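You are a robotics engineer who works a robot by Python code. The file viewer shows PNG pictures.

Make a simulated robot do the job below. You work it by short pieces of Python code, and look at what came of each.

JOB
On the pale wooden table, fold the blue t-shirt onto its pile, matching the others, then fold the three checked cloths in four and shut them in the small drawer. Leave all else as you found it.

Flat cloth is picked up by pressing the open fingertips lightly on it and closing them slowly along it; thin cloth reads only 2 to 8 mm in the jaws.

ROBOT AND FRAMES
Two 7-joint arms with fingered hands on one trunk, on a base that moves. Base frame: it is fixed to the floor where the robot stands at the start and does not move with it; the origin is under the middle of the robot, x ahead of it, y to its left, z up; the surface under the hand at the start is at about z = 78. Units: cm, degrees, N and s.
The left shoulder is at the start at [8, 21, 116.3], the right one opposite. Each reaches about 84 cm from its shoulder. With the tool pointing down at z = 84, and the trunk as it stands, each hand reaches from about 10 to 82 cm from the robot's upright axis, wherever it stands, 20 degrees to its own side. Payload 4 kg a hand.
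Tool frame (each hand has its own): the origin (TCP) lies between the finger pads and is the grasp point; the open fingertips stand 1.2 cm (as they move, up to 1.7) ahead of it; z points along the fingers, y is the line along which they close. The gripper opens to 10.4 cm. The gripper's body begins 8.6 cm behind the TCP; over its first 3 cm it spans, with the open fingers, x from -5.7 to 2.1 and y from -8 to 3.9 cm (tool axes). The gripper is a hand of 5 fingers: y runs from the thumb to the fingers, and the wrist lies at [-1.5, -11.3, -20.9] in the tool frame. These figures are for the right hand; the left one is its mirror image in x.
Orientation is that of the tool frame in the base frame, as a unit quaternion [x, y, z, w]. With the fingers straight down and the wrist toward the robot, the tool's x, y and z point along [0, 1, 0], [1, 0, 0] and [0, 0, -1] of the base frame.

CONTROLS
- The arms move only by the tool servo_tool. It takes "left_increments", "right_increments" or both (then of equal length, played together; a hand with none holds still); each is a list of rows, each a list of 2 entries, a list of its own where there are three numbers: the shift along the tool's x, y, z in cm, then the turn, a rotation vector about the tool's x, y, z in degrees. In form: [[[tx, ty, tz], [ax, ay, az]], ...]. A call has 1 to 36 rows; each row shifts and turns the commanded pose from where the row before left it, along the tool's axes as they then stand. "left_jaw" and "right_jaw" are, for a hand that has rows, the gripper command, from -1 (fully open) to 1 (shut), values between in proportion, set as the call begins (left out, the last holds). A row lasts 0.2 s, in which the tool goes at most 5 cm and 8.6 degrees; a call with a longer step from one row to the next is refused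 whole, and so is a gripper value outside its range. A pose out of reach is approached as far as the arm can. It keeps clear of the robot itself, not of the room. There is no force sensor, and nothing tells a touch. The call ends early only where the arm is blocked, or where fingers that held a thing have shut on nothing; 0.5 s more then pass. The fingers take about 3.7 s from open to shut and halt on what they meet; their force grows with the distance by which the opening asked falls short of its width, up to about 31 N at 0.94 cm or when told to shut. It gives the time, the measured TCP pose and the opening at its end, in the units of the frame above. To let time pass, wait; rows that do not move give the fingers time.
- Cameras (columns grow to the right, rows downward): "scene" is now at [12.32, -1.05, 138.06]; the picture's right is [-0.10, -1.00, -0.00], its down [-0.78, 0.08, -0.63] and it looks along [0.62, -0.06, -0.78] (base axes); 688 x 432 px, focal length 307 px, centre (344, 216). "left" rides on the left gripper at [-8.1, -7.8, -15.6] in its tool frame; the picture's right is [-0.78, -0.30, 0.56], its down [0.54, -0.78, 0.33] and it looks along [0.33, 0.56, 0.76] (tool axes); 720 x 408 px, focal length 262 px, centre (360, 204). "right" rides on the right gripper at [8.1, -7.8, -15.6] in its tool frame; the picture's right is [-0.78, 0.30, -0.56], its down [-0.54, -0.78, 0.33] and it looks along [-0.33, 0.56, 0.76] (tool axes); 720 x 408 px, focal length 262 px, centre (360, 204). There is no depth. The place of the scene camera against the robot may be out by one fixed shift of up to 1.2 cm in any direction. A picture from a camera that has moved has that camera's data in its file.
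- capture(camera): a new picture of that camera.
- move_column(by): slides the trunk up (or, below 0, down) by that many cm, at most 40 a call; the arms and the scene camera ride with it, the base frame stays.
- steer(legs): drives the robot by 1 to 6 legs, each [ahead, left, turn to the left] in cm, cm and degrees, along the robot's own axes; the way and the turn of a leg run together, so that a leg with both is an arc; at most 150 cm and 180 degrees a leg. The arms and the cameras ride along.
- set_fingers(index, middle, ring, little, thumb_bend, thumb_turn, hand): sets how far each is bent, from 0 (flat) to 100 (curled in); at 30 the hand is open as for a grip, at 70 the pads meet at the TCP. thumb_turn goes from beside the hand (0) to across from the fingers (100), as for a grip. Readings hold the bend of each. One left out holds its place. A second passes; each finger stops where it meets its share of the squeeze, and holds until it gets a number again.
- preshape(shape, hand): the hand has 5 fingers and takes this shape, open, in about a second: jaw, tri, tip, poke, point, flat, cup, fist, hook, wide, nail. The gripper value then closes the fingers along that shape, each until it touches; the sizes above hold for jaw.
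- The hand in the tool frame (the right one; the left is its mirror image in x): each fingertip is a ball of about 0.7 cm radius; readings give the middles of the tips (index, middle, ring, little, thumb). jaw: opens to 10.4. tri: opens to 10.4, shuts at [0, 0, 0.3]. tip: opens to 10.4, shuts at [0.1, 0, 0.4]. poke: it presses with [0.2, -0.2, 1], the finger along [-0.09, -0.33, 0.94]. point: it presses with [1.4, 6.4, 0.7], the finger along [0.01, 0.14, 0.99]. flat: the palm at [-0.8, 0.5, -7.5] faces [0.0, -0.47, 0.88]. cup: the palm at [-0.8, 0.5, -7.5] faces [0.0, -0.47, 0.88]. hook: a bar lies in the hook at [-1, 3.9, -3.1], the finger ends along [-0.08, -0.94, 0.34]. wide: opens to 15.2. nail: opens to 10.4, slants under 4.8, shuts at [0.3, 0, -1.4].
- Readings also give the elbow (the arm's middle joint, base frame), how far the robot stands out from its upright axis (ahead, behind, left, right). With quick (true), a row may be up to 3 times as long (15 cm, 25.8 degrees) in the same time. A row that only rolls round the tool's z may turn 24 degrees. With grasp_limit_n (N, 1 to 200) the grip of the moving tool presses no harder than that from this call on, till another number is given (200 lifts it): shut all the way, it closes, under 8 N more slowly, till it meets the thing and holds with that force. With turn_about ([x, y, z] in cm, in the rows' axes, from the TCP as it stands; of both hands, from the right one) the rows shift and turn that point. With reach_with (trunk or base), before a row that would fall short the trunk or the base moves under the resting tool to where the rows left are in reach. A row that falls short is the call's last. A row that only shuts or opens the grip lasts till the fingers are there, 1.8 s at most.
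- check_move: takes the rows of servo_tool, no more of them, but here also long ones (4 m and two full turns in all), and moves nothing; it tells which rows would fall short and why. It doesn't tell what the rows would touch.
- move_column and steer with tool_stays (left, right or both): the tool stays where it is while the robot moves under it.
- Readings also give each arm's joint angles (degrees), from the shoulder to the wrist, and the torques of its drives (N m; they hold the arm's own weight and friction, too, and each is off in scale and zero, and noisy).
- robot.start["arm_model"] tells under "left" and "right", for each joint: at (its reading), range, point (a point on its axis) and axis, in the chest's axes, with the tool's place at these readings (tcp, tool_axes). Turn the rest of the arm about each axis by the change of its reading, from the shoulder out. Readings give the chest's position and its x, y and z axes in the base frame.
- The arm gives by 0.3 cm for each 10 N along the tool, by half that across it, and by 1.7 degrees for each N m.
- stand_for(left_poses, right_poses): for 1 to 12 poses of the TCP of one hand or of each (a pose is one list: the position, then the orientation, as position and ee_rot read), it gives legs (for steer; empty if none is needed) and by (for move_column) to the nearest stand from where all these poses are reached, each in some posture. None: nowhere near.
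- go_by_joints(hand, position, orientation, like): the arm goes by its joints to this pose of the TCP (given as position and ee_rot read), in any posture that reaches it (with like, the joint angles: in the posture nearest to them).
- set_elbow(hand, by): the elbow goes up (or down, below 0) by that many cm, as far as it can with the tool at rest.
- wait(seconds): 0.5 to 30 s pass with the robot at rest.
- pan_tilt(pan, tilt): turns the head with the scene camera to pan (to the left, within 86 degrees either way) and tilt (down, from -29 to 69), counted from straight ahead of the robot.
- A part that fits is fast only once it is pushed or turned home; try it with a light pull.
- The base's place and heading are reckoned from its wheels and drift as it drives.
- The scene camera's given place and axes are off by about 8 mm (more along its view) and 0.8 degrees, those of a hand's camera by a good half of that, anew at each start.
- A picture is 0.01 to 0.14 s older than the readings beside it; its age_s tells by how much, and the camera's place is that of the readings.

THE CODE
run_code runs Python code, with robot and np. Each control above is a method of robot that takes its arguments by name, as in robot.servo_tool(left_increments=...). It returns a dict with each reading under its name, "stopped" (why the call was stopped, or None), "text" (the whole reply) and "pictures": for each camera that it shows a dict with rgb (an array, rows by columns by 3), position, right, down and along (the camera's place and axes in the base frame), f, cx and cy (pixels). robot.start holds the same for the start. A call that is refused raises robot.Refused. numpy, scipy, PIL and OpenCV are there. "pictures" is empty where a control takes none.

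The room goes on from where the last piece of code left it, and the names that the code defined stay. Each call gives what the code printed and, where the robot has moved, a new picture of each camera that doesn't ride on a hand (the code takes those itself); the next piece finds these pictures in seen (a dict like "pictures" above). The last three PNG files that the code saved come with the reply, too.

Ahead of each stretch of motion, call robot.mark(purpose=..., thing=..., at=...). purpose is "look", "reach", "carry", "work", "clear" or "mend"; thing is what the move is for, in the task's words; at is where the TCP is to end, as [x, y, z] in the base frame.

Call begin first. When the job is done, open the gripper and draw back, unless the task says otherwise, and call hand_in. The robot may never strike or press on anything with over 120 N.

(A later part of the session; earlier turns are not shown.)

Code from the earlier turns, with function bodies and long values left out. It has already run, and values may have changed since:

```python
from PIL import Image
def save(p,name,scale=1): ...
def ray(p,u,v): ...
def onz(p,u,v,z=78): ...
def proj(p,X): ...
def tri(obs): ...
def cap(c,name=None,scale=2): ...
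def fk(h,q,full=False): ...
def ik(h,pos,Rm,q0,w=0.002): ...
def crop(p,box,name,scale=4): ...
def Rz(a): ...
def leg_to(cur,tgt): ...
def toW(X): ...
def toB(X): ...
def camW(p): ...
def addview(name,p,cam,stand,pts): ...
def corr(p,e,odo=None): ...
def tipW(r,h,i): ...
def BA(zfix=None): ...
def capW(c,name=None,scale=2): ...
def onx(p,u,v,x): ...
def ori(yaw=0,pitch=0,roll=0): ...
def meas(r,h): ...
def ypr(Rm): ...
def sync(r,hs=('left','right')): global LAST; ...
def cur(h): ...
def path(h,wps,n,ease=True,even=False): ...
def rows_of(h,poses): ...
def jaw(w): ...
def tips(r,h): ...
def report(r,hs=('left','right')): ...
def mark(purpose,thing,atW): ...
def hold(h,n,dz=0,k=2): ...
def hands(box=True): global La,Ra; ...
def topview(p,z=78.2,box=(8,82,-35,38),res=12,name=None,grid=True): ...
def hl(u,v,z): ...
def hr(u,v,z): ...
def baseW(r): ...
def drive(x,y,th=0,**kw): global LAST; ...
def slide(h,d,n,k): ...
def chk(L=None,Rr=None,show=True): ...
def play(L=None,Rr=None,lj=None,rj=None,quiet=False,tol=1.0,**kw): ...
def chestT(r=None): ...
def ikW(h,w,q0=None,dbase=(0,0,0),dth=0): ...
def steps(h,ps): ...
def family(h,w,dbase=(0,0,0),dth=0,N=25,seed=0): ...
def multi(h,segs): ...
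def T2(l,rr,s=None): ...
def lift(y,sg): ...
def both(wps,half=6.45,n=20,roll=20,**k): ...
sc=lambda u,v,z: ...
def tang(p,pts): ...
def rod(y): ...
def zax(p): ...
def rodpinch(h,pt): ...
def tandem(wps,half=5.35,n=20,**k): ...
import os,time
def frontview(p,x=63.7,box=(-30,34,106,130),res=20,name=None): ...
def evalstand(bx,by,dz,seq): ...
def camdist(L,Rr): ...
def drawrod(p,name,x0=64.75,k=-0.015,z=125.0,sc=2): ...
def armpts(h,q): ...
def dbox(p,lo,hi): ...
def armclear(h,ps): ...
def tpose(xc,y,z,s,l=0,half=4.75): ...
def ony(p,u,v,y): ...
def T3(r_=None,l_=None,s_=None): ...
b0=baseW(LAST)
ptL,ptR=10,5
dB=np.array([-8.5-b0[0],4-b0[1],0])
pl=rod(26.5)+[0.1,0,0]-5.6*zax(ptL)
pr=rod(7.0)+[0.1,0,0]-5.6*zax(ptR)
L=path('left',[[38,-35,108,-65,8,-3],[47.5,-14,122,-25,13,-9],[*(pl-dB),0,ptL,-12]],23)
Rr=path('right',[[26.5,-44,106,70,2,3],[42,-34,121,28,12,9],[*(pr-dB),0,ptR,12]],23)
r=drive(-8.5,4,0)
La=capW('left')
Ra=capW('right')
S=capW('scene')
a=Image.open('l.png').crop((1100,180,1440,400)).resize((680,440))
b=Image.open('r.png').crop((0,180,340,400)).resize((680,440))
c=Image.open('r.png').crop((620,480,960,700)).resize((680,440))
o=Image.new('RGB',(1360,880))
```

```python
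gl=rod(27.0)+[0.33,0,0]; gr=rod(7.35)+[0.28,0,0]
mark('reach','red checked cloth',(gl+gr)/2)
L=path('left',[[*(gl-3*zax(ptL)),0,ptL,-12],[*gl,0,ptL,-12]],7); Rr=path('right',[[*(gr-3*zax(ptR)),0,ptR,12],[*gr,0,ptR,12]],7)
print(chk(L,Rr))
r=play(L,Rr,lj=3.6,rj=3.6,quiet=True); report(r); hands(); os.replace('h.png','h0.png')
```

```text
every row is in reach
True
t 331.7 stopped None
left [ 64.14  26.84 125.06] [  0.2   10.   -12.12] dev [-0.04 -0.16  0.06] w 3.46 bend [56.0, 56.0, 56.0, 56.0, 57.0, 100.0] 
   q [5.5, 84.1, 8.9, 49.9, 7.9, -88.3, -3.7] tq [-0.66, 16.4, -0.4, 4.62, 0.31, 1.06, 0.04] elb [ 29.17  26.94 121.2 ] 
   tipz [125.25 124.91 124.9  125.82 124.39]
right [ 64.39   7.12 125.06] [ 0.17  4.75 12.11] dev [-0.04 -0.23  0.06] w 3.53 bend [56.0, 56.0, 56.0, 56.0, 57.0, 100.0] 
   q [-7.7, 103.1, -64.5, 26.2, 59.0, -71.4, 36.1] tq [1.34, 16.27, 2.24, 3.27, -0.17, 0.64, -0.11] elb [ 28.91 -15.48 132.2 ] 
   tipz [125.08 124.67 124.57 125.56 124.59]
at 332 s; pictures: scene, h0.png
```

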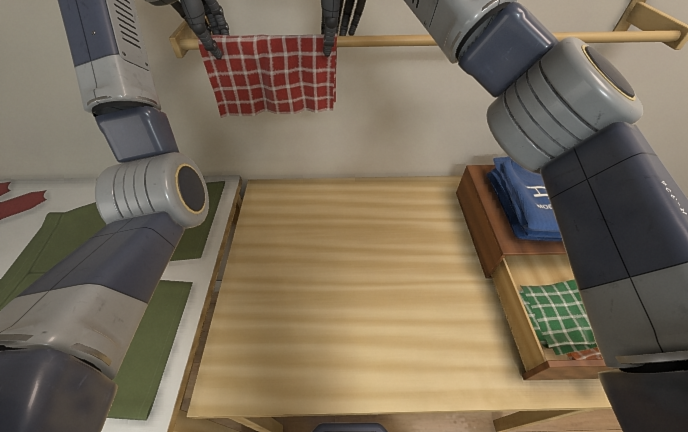

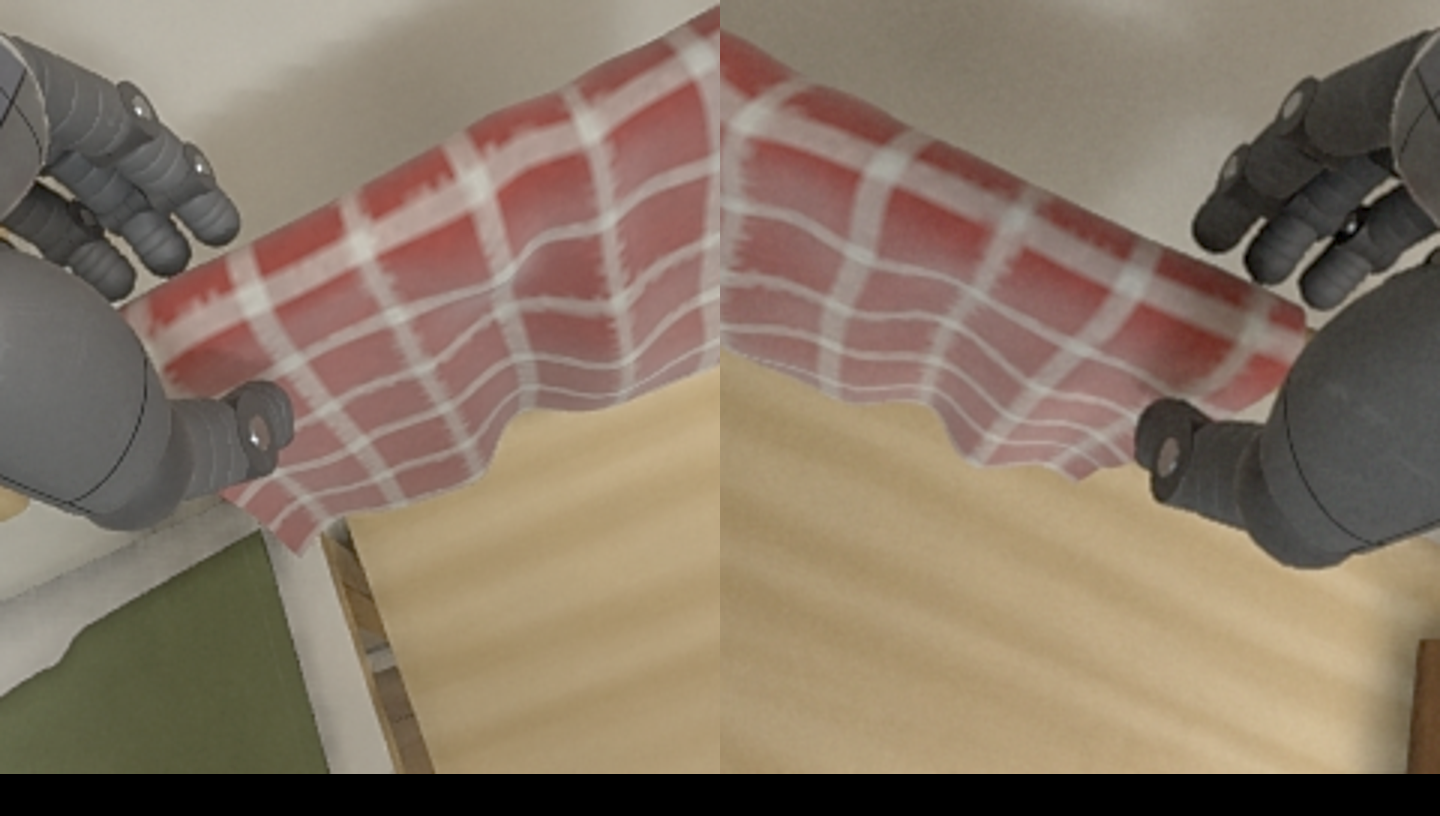

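```python
mark('reach','red checked cloth',(gl+gr)/2+[0,0,2.3])
r=play(rodpinch('left',ptL),rodpinch('right',ptR),lj=0,rj=0,quiet=True,grasp_limit_n=10); report(r); hands()
```

```text
t 336.2 stopped None
left [ 63.76  26.76 127.29] [  0.2   10.   -12.12] dev [-0.02 -0.24  0.01] w 0.63 bend [69.0, 69.0, 70.0, 70.0, 68.0, 100.0] 
   q [5.6, 87.3, 8.7, 48.4, 7.8, -89.8, -3.1] tq [-0.3, 16.39, -0.56, 4.27, 0.3, 1.01, 0.01] elb [ 29.37  27.03 122.8 ] 
   tipz [127.3  126.91 126.94 127.69 127.09]
right [ 64.19   7.13 127.33] [ 0.17  4.75 12.11] dev [-0.03 -0.22  0.02] w 0.96 bend [70.0, 67.0, 68.0, 70.0, 67.0, 100.0] 
   q [-9.6, 106.0, -63.6, 22.2, 59.1, -72.7, 33.9] tq [0.61, 16.15, 1.77, 3.33, -0.17, 0.69, -0.09] elb [ 28.54 -14.52 133.6 ] 
   tipz [127.19 126.96 126.85 127.68 127.23]
at 336 s; pictures: scene, h.png
```

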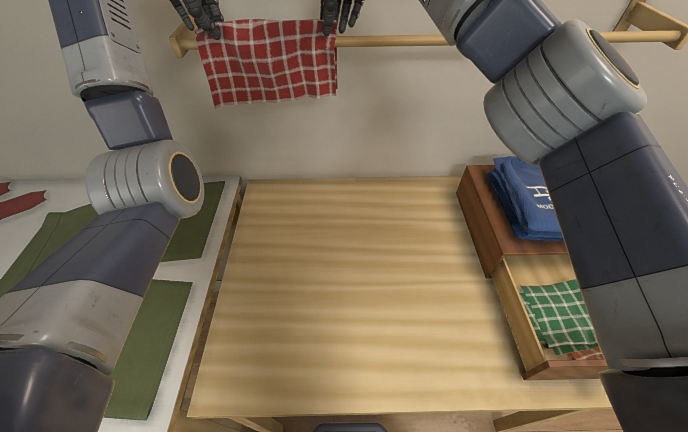

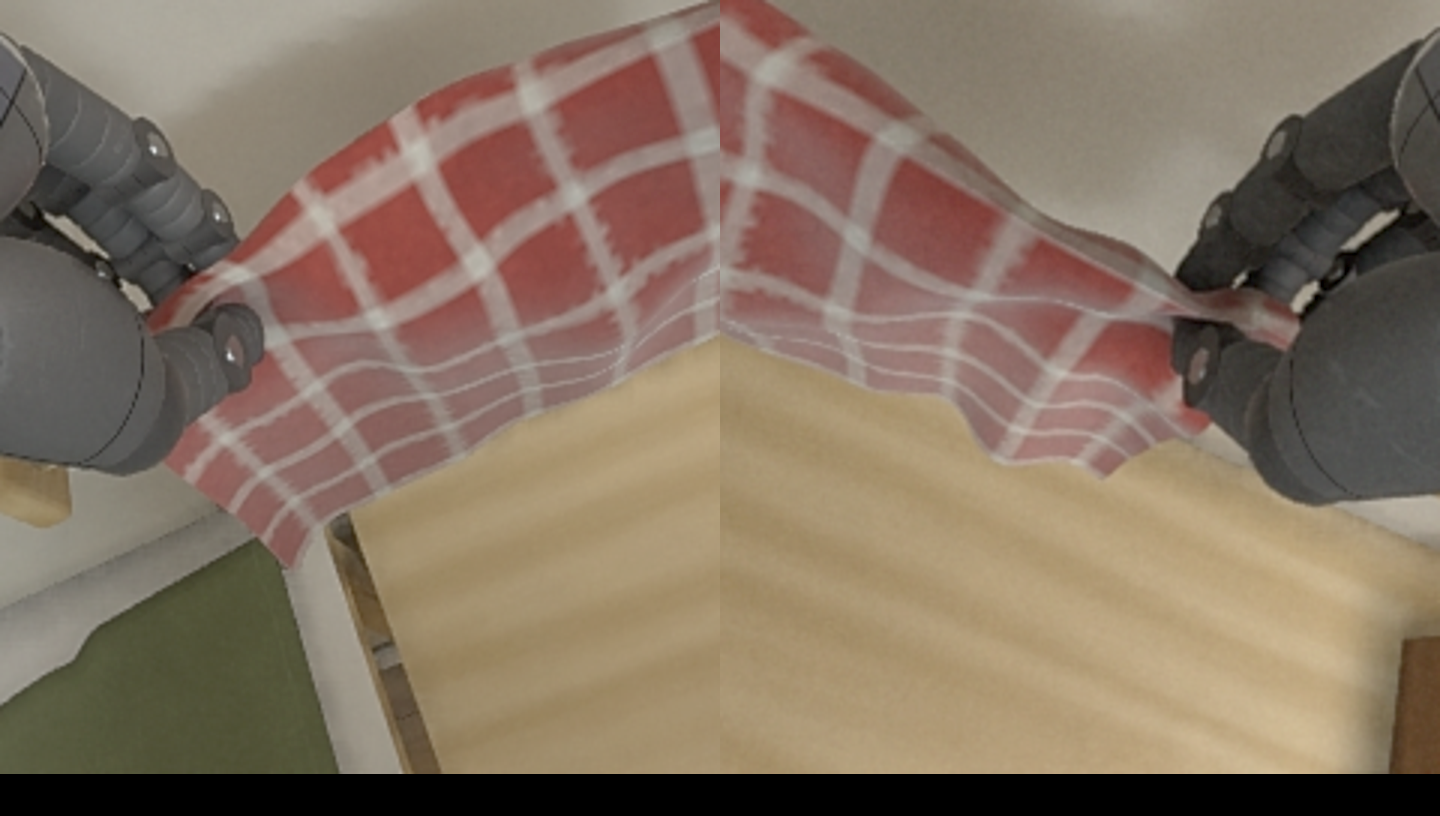

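```python
mark('carry','red checked cloth',[50,-7.5,99])
L,Rr=both([[60.8,17.1,131.5,14],[53.5,17.5,133.5,26],[49,18.5,127,32],[50.5,19.5,112,34],[53,20,99,33]],half=10.3,roll=12,n=29)
print(steps('left',L),steps('right',Rr)); print(armclear('right',Rr))
r=play(L,Rr,lj=0,rj=0,quiet=True,grasp_limit_n=200); report(r)
La=capW('left','l.png');Ra=capW('right','r.png');S=capW('scene')
```

```text
(np.float64(2.6), np.float64(2.9)) (np.float64(2.7), np.float64(2.8))
right q [  12.   68. -100.   83.   -6.  -63.  105.] elbow [ 26.7  -25.07 115.35]
[[47.9 47.5 47.2 46.8 46.5 46.  45.6 45.2 45.  44.8 44.3 43.3 42.  40.8 39.6 38.2 36.9 35.5 34.2 33.1 32.  31.1 30.3 29.5 28.9 28.4 27.9 27.6 27.3]
 [55.5 55.4 55.4 55.4 55.4 55.3 55.1 55.  55.  54.9 54.6 53.6 52.4 51.2 50.  48.6 47.3 45.9 44.5 42.2 40.1 38.2 36.4 34.7 33.3 32.  30.9 30.  29.3]
 [ 0.   0.   0.   0.   0.   0.   0.   0.   0.   0.   0.   0.   0.   0.   0.   0.   0.   0.   0.   0.   0.   0.   0.   0.   0.   0.   0.   0.   0. ]]
t 343.0 stopped None
left [52.87 30.04 99.05] [  0.04  33.06 -12.16] dev [-0.13 -0.26  0.05] w 0.0 bend [66.0, 71.0, 72.0, 72.0, 70.0, 100.0] 
   q [0.2, 19.0, 24.0, 93.9, 35.7, -53.4, -32.5] tq [-0.58, 8.61, -0.72, 6.37, 0.61, 1.02, 0.05] elb [ 7.67 23.6  97.3 ] 
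   tipz [99.31 98.96 98.83 99.44 98.77]
right [52.86  9.38 98.95] [ 0.11 32.91 11.83] dev [-0.14 -0.32 -0.05] w 0.4 bend [67.0, 69.0, 72.0, 71.0, 71.0, 100.0] 
   q [12.0, 69.7, -102.1, 83.6, -4.6, -63.1, 106.3] tq [1.12, 11.78, 4.35, 3.4, -0.89, -0.09, -0.11] elb [ 26.78 -25.4  116.2 ] 
   tipz [99.34 98.97 98.61 99.69 99.01]
at 343 s; pictures: scene, l.png, r.png
```

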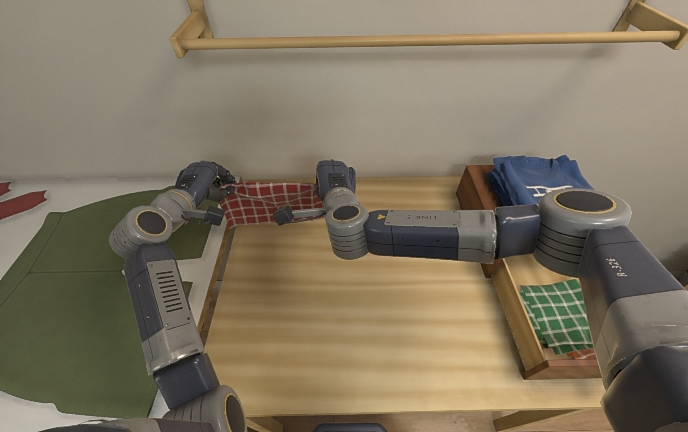

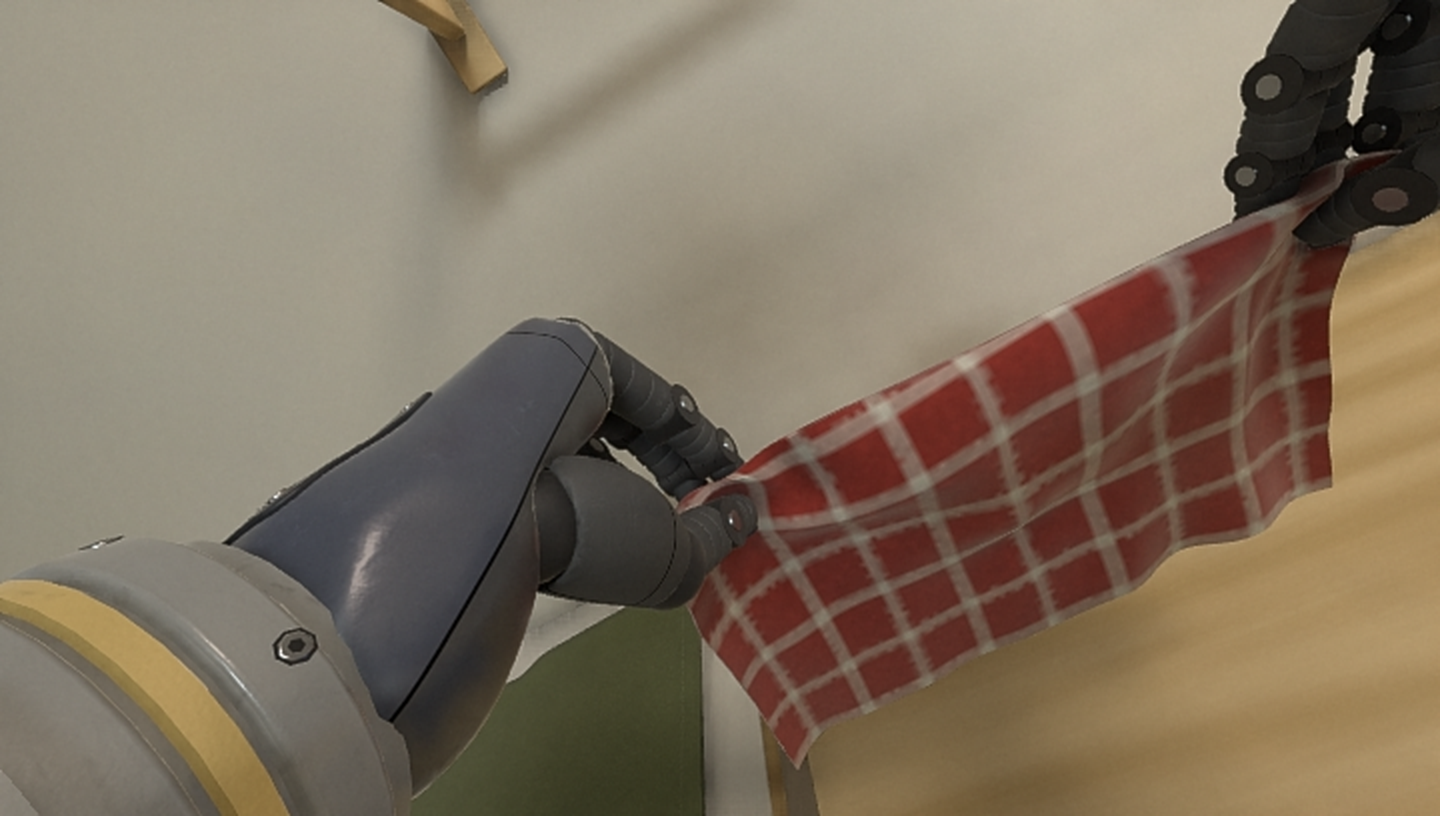

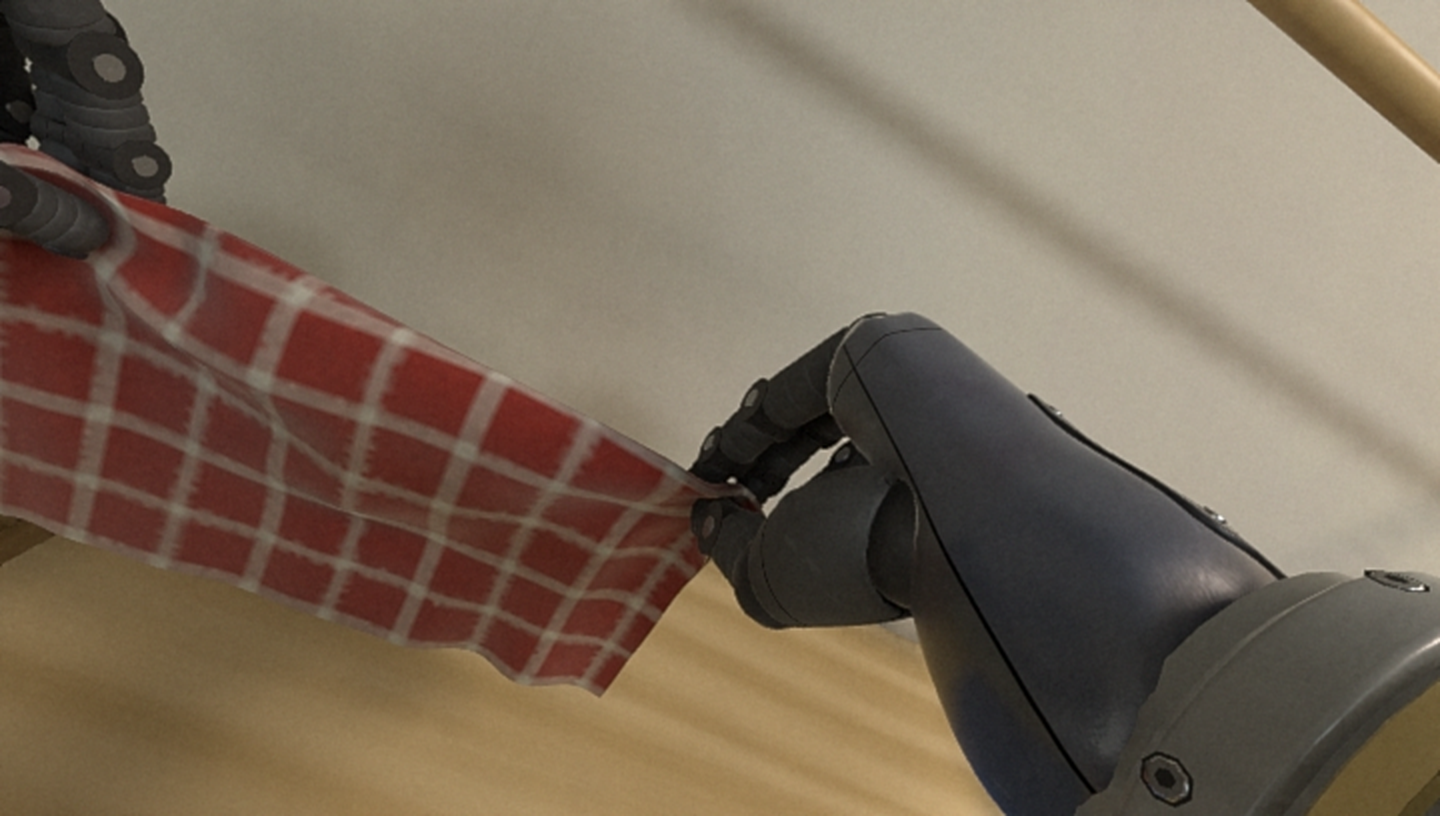

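```python
r=drive(-11.8,-24,0); report(r)
S=capW('scene','s.png'); topview(S,88.8,(10,75,-62,-25),14,'t.png')
yc=-5.5
L,Rr=both([[47.8,-6.3,91.8,32],[43,yc,88,32],[37,yc,84.5,33],[30.3,yc,81,34]],half=10.45,roll=12,n=19)
print(armclear('right',Rr)); print(chk(L,Rr))
```

```text
base [-11.64 -23.9    0.3 ] None
t 345.9 stopped None
left [49.47  2.93 99.04] [  0.29  33.02 -11.95] dev [0. 0. 0.] w 0.0 bend [66.0, 71.0, 72.0, 72.0, 70.0, 100.0] 
   q [0.3, 19.1, 24.0, 93.8, 35.7, -53.4, -32.6] tq [-0.04, 9.12, -0.34, 5.78, 0.69, 1.12, 0.0] elb [ 4.32 -3.77 97.3 ] 
   tipz [99.29 98.95 98.83 99.44 98.76]
right [ 49.56 -17.74  98.95] [ 0.55 32.89 11.8 ] dev [0. 0. 0.] w 0.4 bend [67.0, 69.0, 72.0, 71.0, 71.0, 100.0] 
   q [11.9, 69.7, -102.0, 83.5, -4.6, -63.1, 106.3] tq [0.57, 11.78, 4.32, 2.69, -0.87, -0.04, -0.08] elb [ 23.69 -52.6  116.2 ] 
   tipz [99.33 98.97 98.62 99.69 99.01]
right q [   4.   41. -120.   79.  -33.  -83.  128.] elbow [ 16.66 -48.02 104.2 ]
[[20.2 19.4 18.5 17.5 16.5 15.6 14.8 14.2 13.4 12.4 11.4 10.5  9.8  9.2  8.9  8.8  8.9  9.   9.1]
 [28.6 27.7 26.6 25.3 23.9 22.5 21.2 20.  18.8 17.7 16.6 15.6 14.7 13.8 13.  12.4 11.8 11.4 11.1]
 [ 0.   0.   0.   0.   0.   0.   0.   0.   0.   0.   0.   0.   0.   0.   0.   0.   0.   0.   0. ]]
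every row is in reach
True
at 347 s; pictures: scene, s.png, t.png
```

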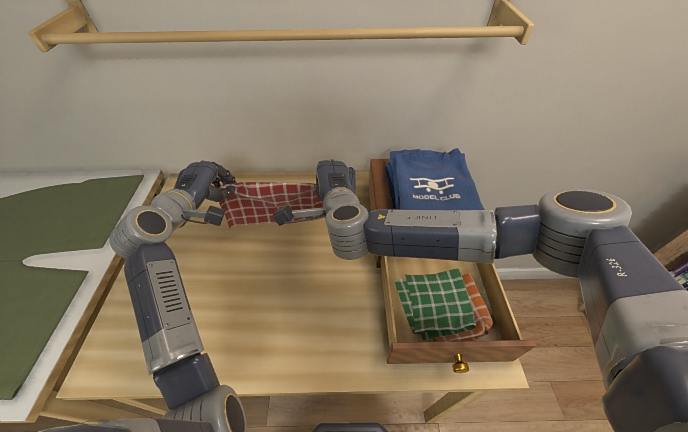

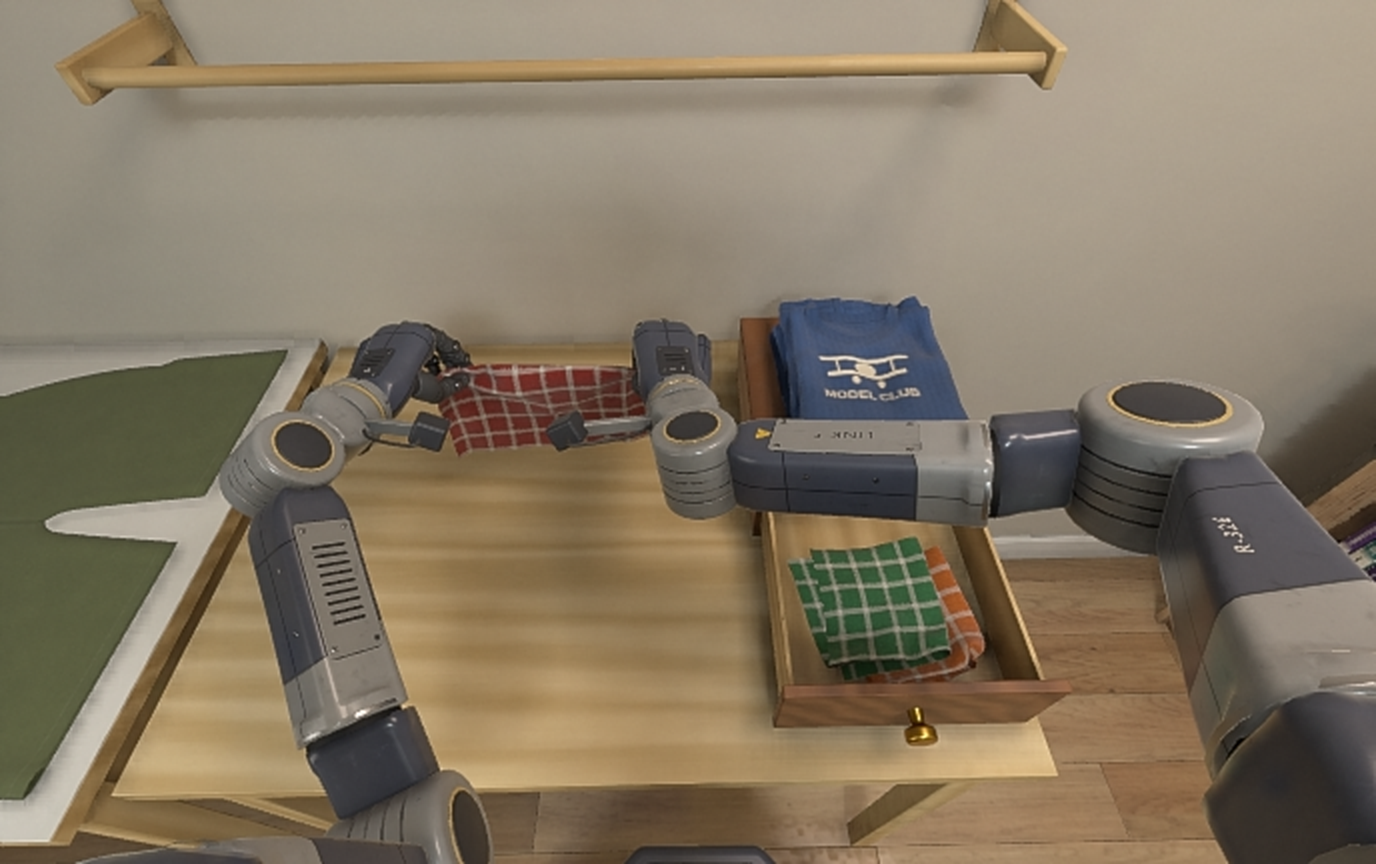

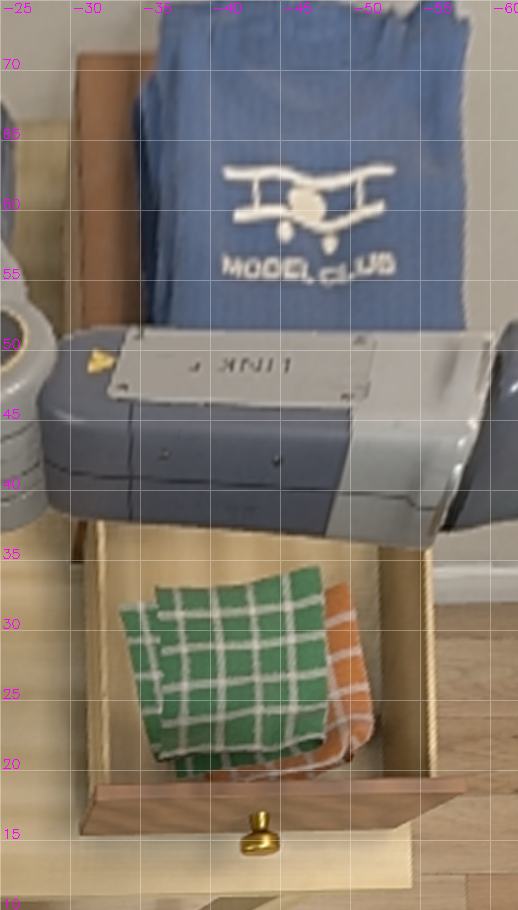

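```python
mark('work','red checked cloth',[30.3,yc,81])
r=play(L,Rr,quiet=True); report(r)
La=capW('left','l.png');Ra=capW('right','r.png');S=capW('scene'); topview(S,78.5,(18,55,-30,20),20,'t.png');
```

```text
t 351.4 stopped None
left [30.3   4.91 81.04] [  0.17  33.69 -12.17] dev [ 0.   -0.04  0.04] w 0.0 bend [66.0, 71.0, 72.0, 72.0, 70.0, 100.0] 
   q [7.0, -18.9, 25.1, 90.0, 89.7, -41.5, -84.7] tq [-0.73, 1.17, 0.07, 6.65, 0.7, 0.15, 0.05] elb [-15.    -5.28  98.5 ] 
   tipz [81.31 80.95 80.82 81.43 80.76]
right [ 30.37 -15.82  81.04] [ 0.03 34.01 11.75] dev [0.07 0.13 0.04] w 0.4 bend [67.0, 69.0, 72.0, 71.0, 71.0, 100.0] 
   q [3.6, 40.7, -119.8, 78.4, -33.0, -83.6, 127.6] tq [0.34, 7.46, 2.82, 4.98, -0.8, -0.35, -0.13] elb [ 16.51 -47.94 104.2 ] 
   tipz [81.45 81.08 80.71 81.79 81.1 ]
at 351 s; pictures: scene, l.png, r.png, t.png
```

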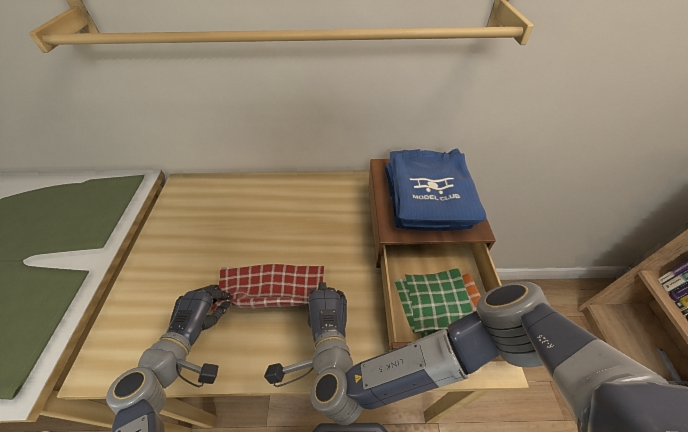

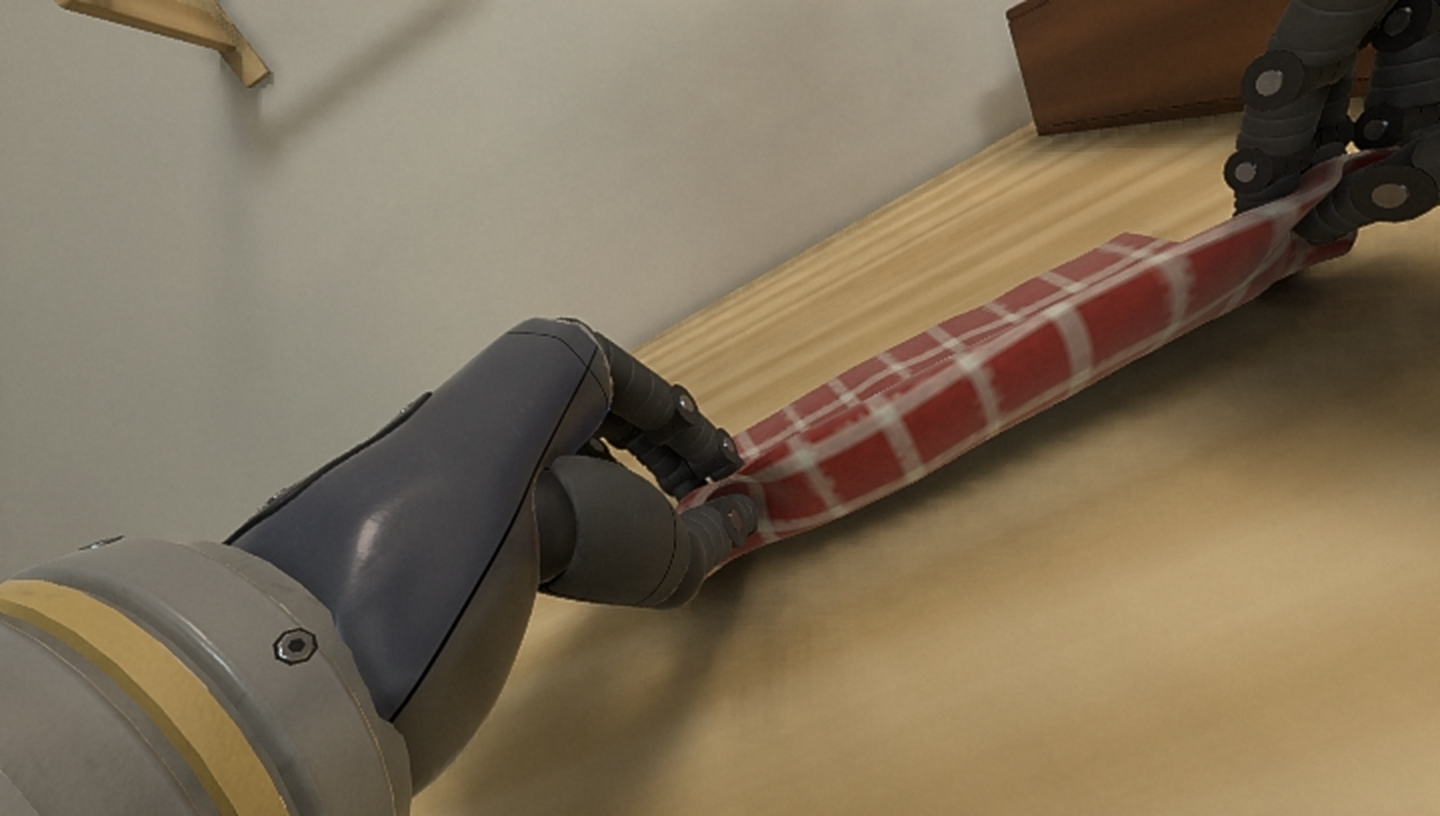

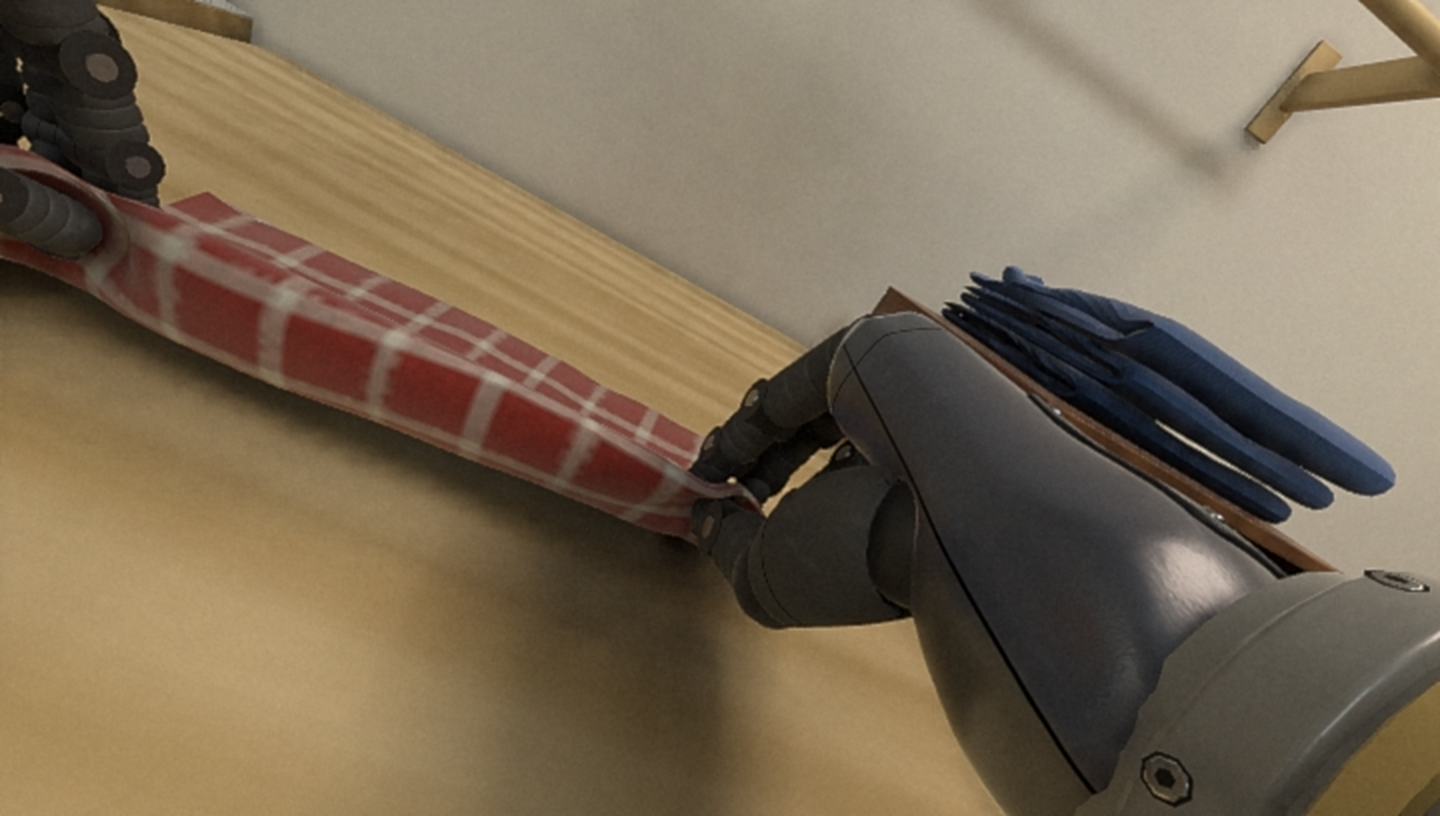

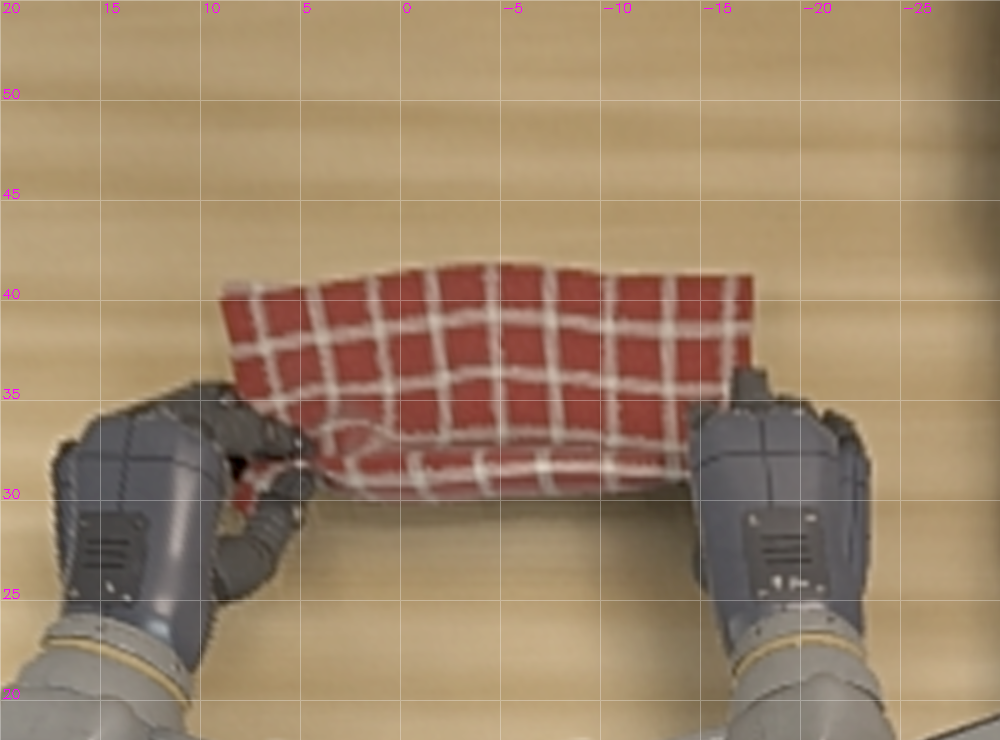

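```python
mark('clear','red checked cloth',[25.5,yc,87])
L,Rr=both([[28.0,yc,81.0,30],[26.0,yc,81.3,25],[25.5,yc,87,20]],half=10.7,roll=12,n=12,even=True,ease=False)
print(armclear('right',Rr))
r=play(L,Rr,lj=4.5,rj=4.5,quiet=True); report(r)
La=capW('left','l.png');Ra=capW('right','r.png');S=capW('scene'); 
a=topview(La,78.6,(22,44,-20,10),24); b=topview(Ra,78.6,(22,44,-20,10),24); c=topview(S,78.6,(22,44,-20,10),24); Image.fromarray(np.vstack([np.hstack([a,b]),np.hstack([c,c*0])])).save('t1.png')
```

```text
right q [  10.   44. -115.  101.  -18.  -89.  114.] elbow [ 17.28 -50.38 105.55]
[[ 9.5  9.9 10.2 10.6 10.9 11.3 11.6 11.9 12.2 12.7 13.6 14.9]
 [11.3 11.5 11.8 12.  12.3 12.7 13.1 13.5 14.3 15.9 18.  20.3]
 [ 0.   0.   0.   0.   0.   0.   0.   0.   0.   0.   0.   0. ]]
t 354.2 stopped None
left [25.48  5.18 87.  ] [  0.38  19.97 -12.25] dev [-0.02 -0.02  0.  ] w 4.59 bend [52.0, 52.0, 53.0, 53.0, 52.0, 100.0] 
   q [4.5, -24.3, 31.1, 112.1, 60.2, -53.2, -47.3] tq [-0.68, -0.35, 1.12, 6.25, 0.74, 0.62, 0.03] elb [-17.5   -5.15  99.6 ] 
   tipz [87.73 87.47 87.5  88.31 85.65]
right [ 25.55 -16.08  87.03] [-0.03 19.83 12.08] dev [0.05 0.12 0.03] w 4.46 bend [52.0, 53.0, 53.0, 53.0, 55.0, 100.0] 
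   q [9.7, 44.0, -114.6, 100.5, -18.0, -89.1, 113.2] tq [0.08, 6.89, 2.91, 6.06, -0.87, -0.19, -0.11] elb [ 17.23 -50.36 105.3 ] 
   tipz [87.74 87.5  87.51 88.38 85.59]
at 354 s; pictures: scene, l.png, r.png, t1.png
```

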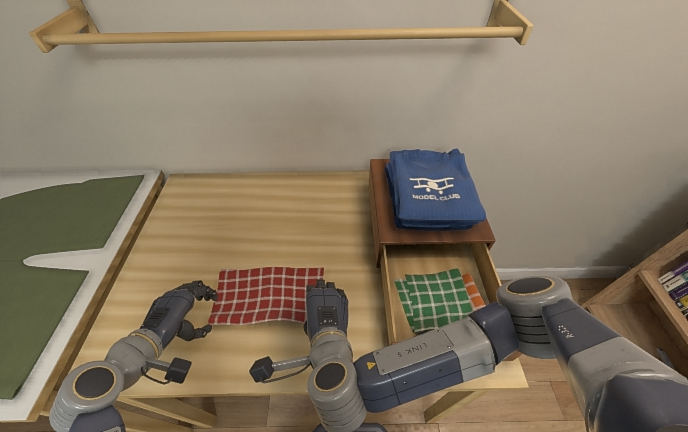

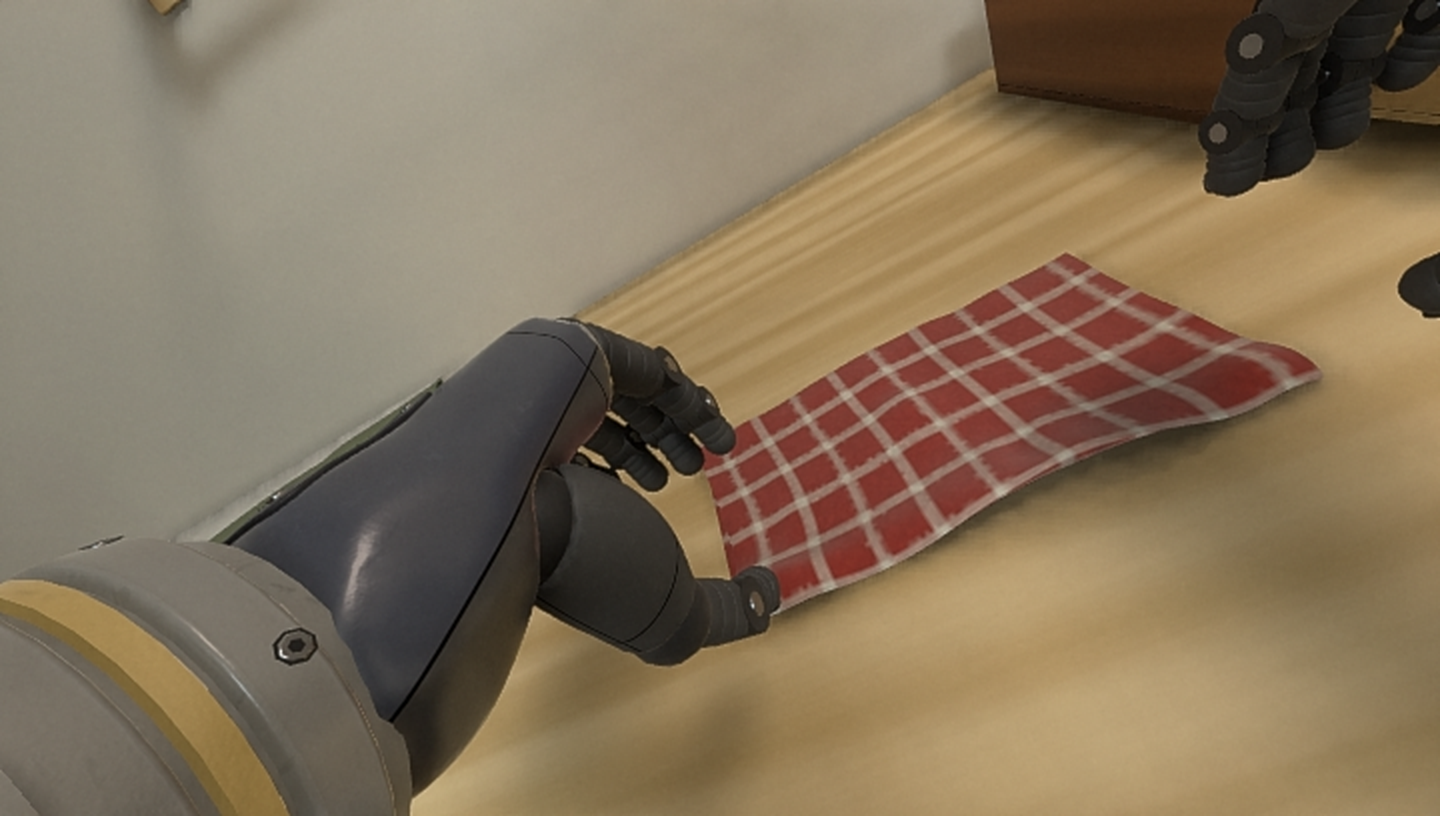

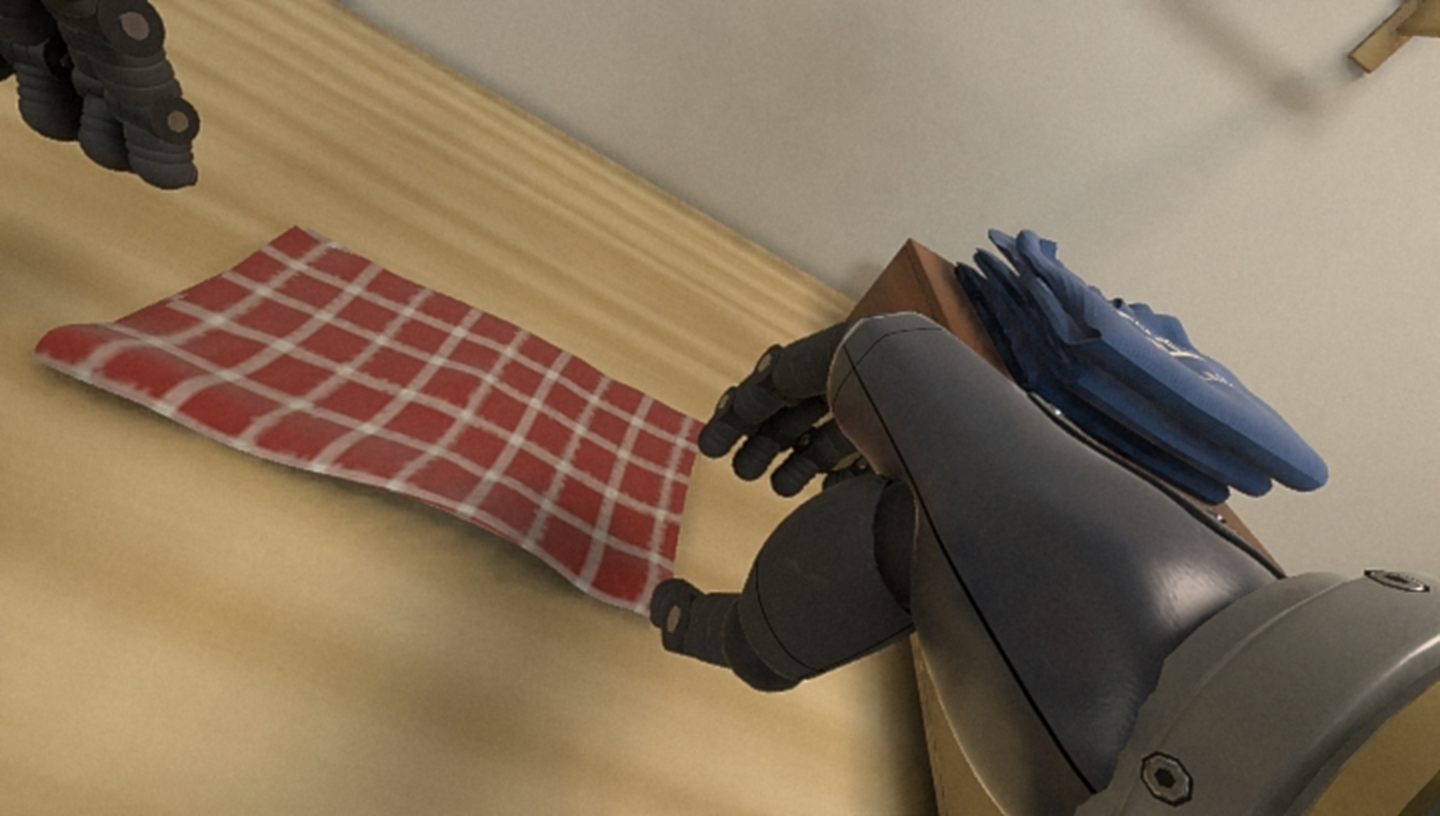

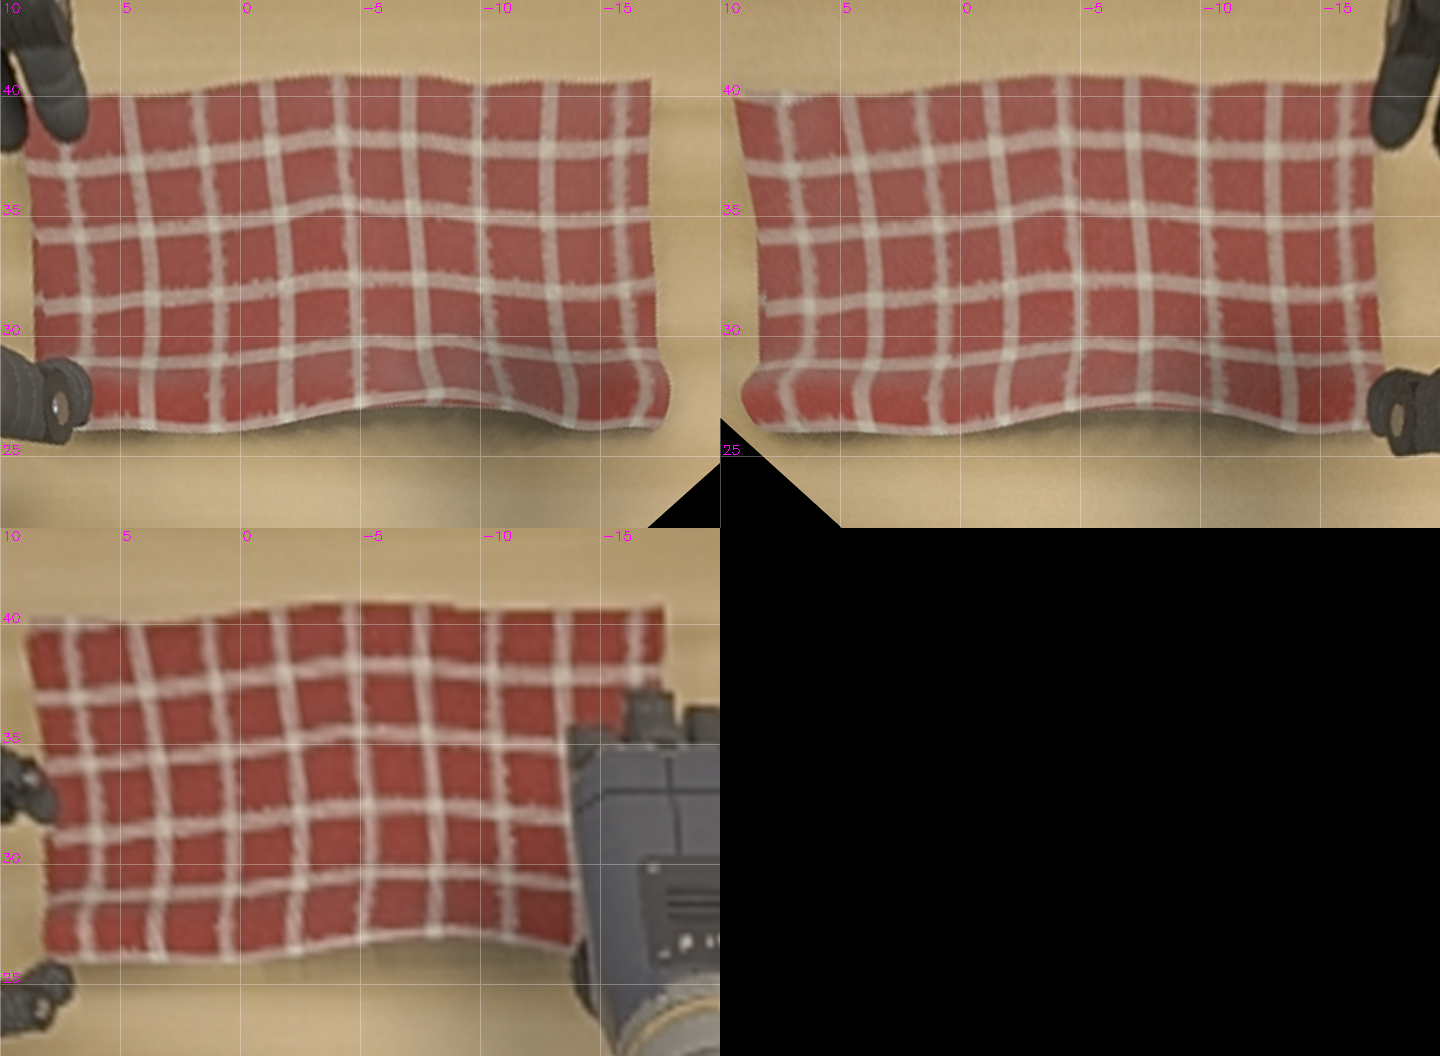

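```python
xc,y2,sk,hf=33.85,-3.55,0.0,5.5
tl,tr=tpose(xc,y2,81.8,sk,half=hf); tl[4]=0.7
L=path('left',[[34,3.8,88,-40,10,-6],[39.6,-2.8,85,-83,1,-1],tl],20)
Rr=path('right',[[25.8,-11.5,88,45,10,6],[27.8,-4.6,85,86,1,1],tr],20)
print(camdist(L,Rr),steps('left',L),steps('right',Rr)); print(armclear('right',Rr))
mark('reach','red checked cloth',[xc,y2,79.1])
r=play(L,Rr,lj=4.0,rj=4.6,quiet=True); report(r)
La=capW('left','l.png');Ra=capW('right','r.png');S=capW('scene')
a=topview(La,78.6,(22,44,-20,10),24); b=topview(Ra,78.6,(22,44,-20,10),24); Image.fromarray(np.hstack([a,b])).save('t1.png')
print(tips(r,'left'),tips(r,'right'))
```

```text
[12.7 13.6 14.6 15.8 17.1 18.4 18.2 17.6 16.6 15.1 13.5 12.2 11.3 10.9 10.8 10.8 10.7 10.6 10.6 10.5] (np.float64(1.7), np.float64(7.2)) (np.float64(1.2), np.float64(7.2))
right q [ -23.   85. -145.   57.    1.   15.  106.] elbow [ 24.26 -33.88 125.36]
[[14.9 14.8 14.8 14.9 15.2 15.5 16.  16.7 17.4 18.2 19.  20.  20.8 21.6 22.2 22.6 22.6 22.3 22.  21.7]
 [20.5 20.9 21.3 21.8 22.2 22.7 23.  23.4 23.7 23.8 23.8 23.6 23.3 22.9 22.5 22.  21.3 20.4 19.6 19. ]
 [ 0.   0.   0.   0.   0.   0.   0.   0.   0.   0.   0.   0.   0.   0.   0.   0.   0.   0.   0.   0. ]]
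t 358.6 stopped None
left [39.33 -3.52 81.73] [-89.97   0.58  -0.09] dev [-0.02  0.03 -0.07] w 4.06 bend [55.0, 55.0, 55.0, 54.0, 54.0, 100.0] 
   q [3.4, 36.3, 19.9, 55.3, 24.2, -101.7, -106.1] tq [-0.56, 12.3, -0.35, 4.84, 0.77, -0.18, 0.06] elb [ 12.52  -2.65 100.9 ] 
   tipz [81.34 81.4  81.75 82.99 81.43]
right [28.5  -3.44 81.74] [90.03 -0.08 -0.22] dev [ 0.15  0.11 -0.06] w 4.59 bend [52.0, 52.0, 52.0, 53.0, 52.0, 100.0] 
   q [-23.5, 85.5, -144.3, 57.8, -1.7, 14.2, 107.9] tq [0.61, 14.22, 3.19, -1.72, 0.21, -0.2, -0.08] elb [ 24.31 -34.01 125.4 ] 
   tipz [81.3  81.34 81.71 82.98 81.35]
[[38.77 -6.22 81.34]
 [40.41 -6.27 81.4 ]
 [42.   -6.33 81.75]
 [43.57 -6.44 82.99]
 [39.33 -0.72 81.43]] [[27.92 -0.51 81.3 ]
 [29.56 -0.4  81.34]
 [31.29 -0.37 81.71]
 [32.81 -0.29 82.98]
 [28.57 -6.59 81.35]]
at 359 s; pictures: scene, l.png, r.png, t1.png
```

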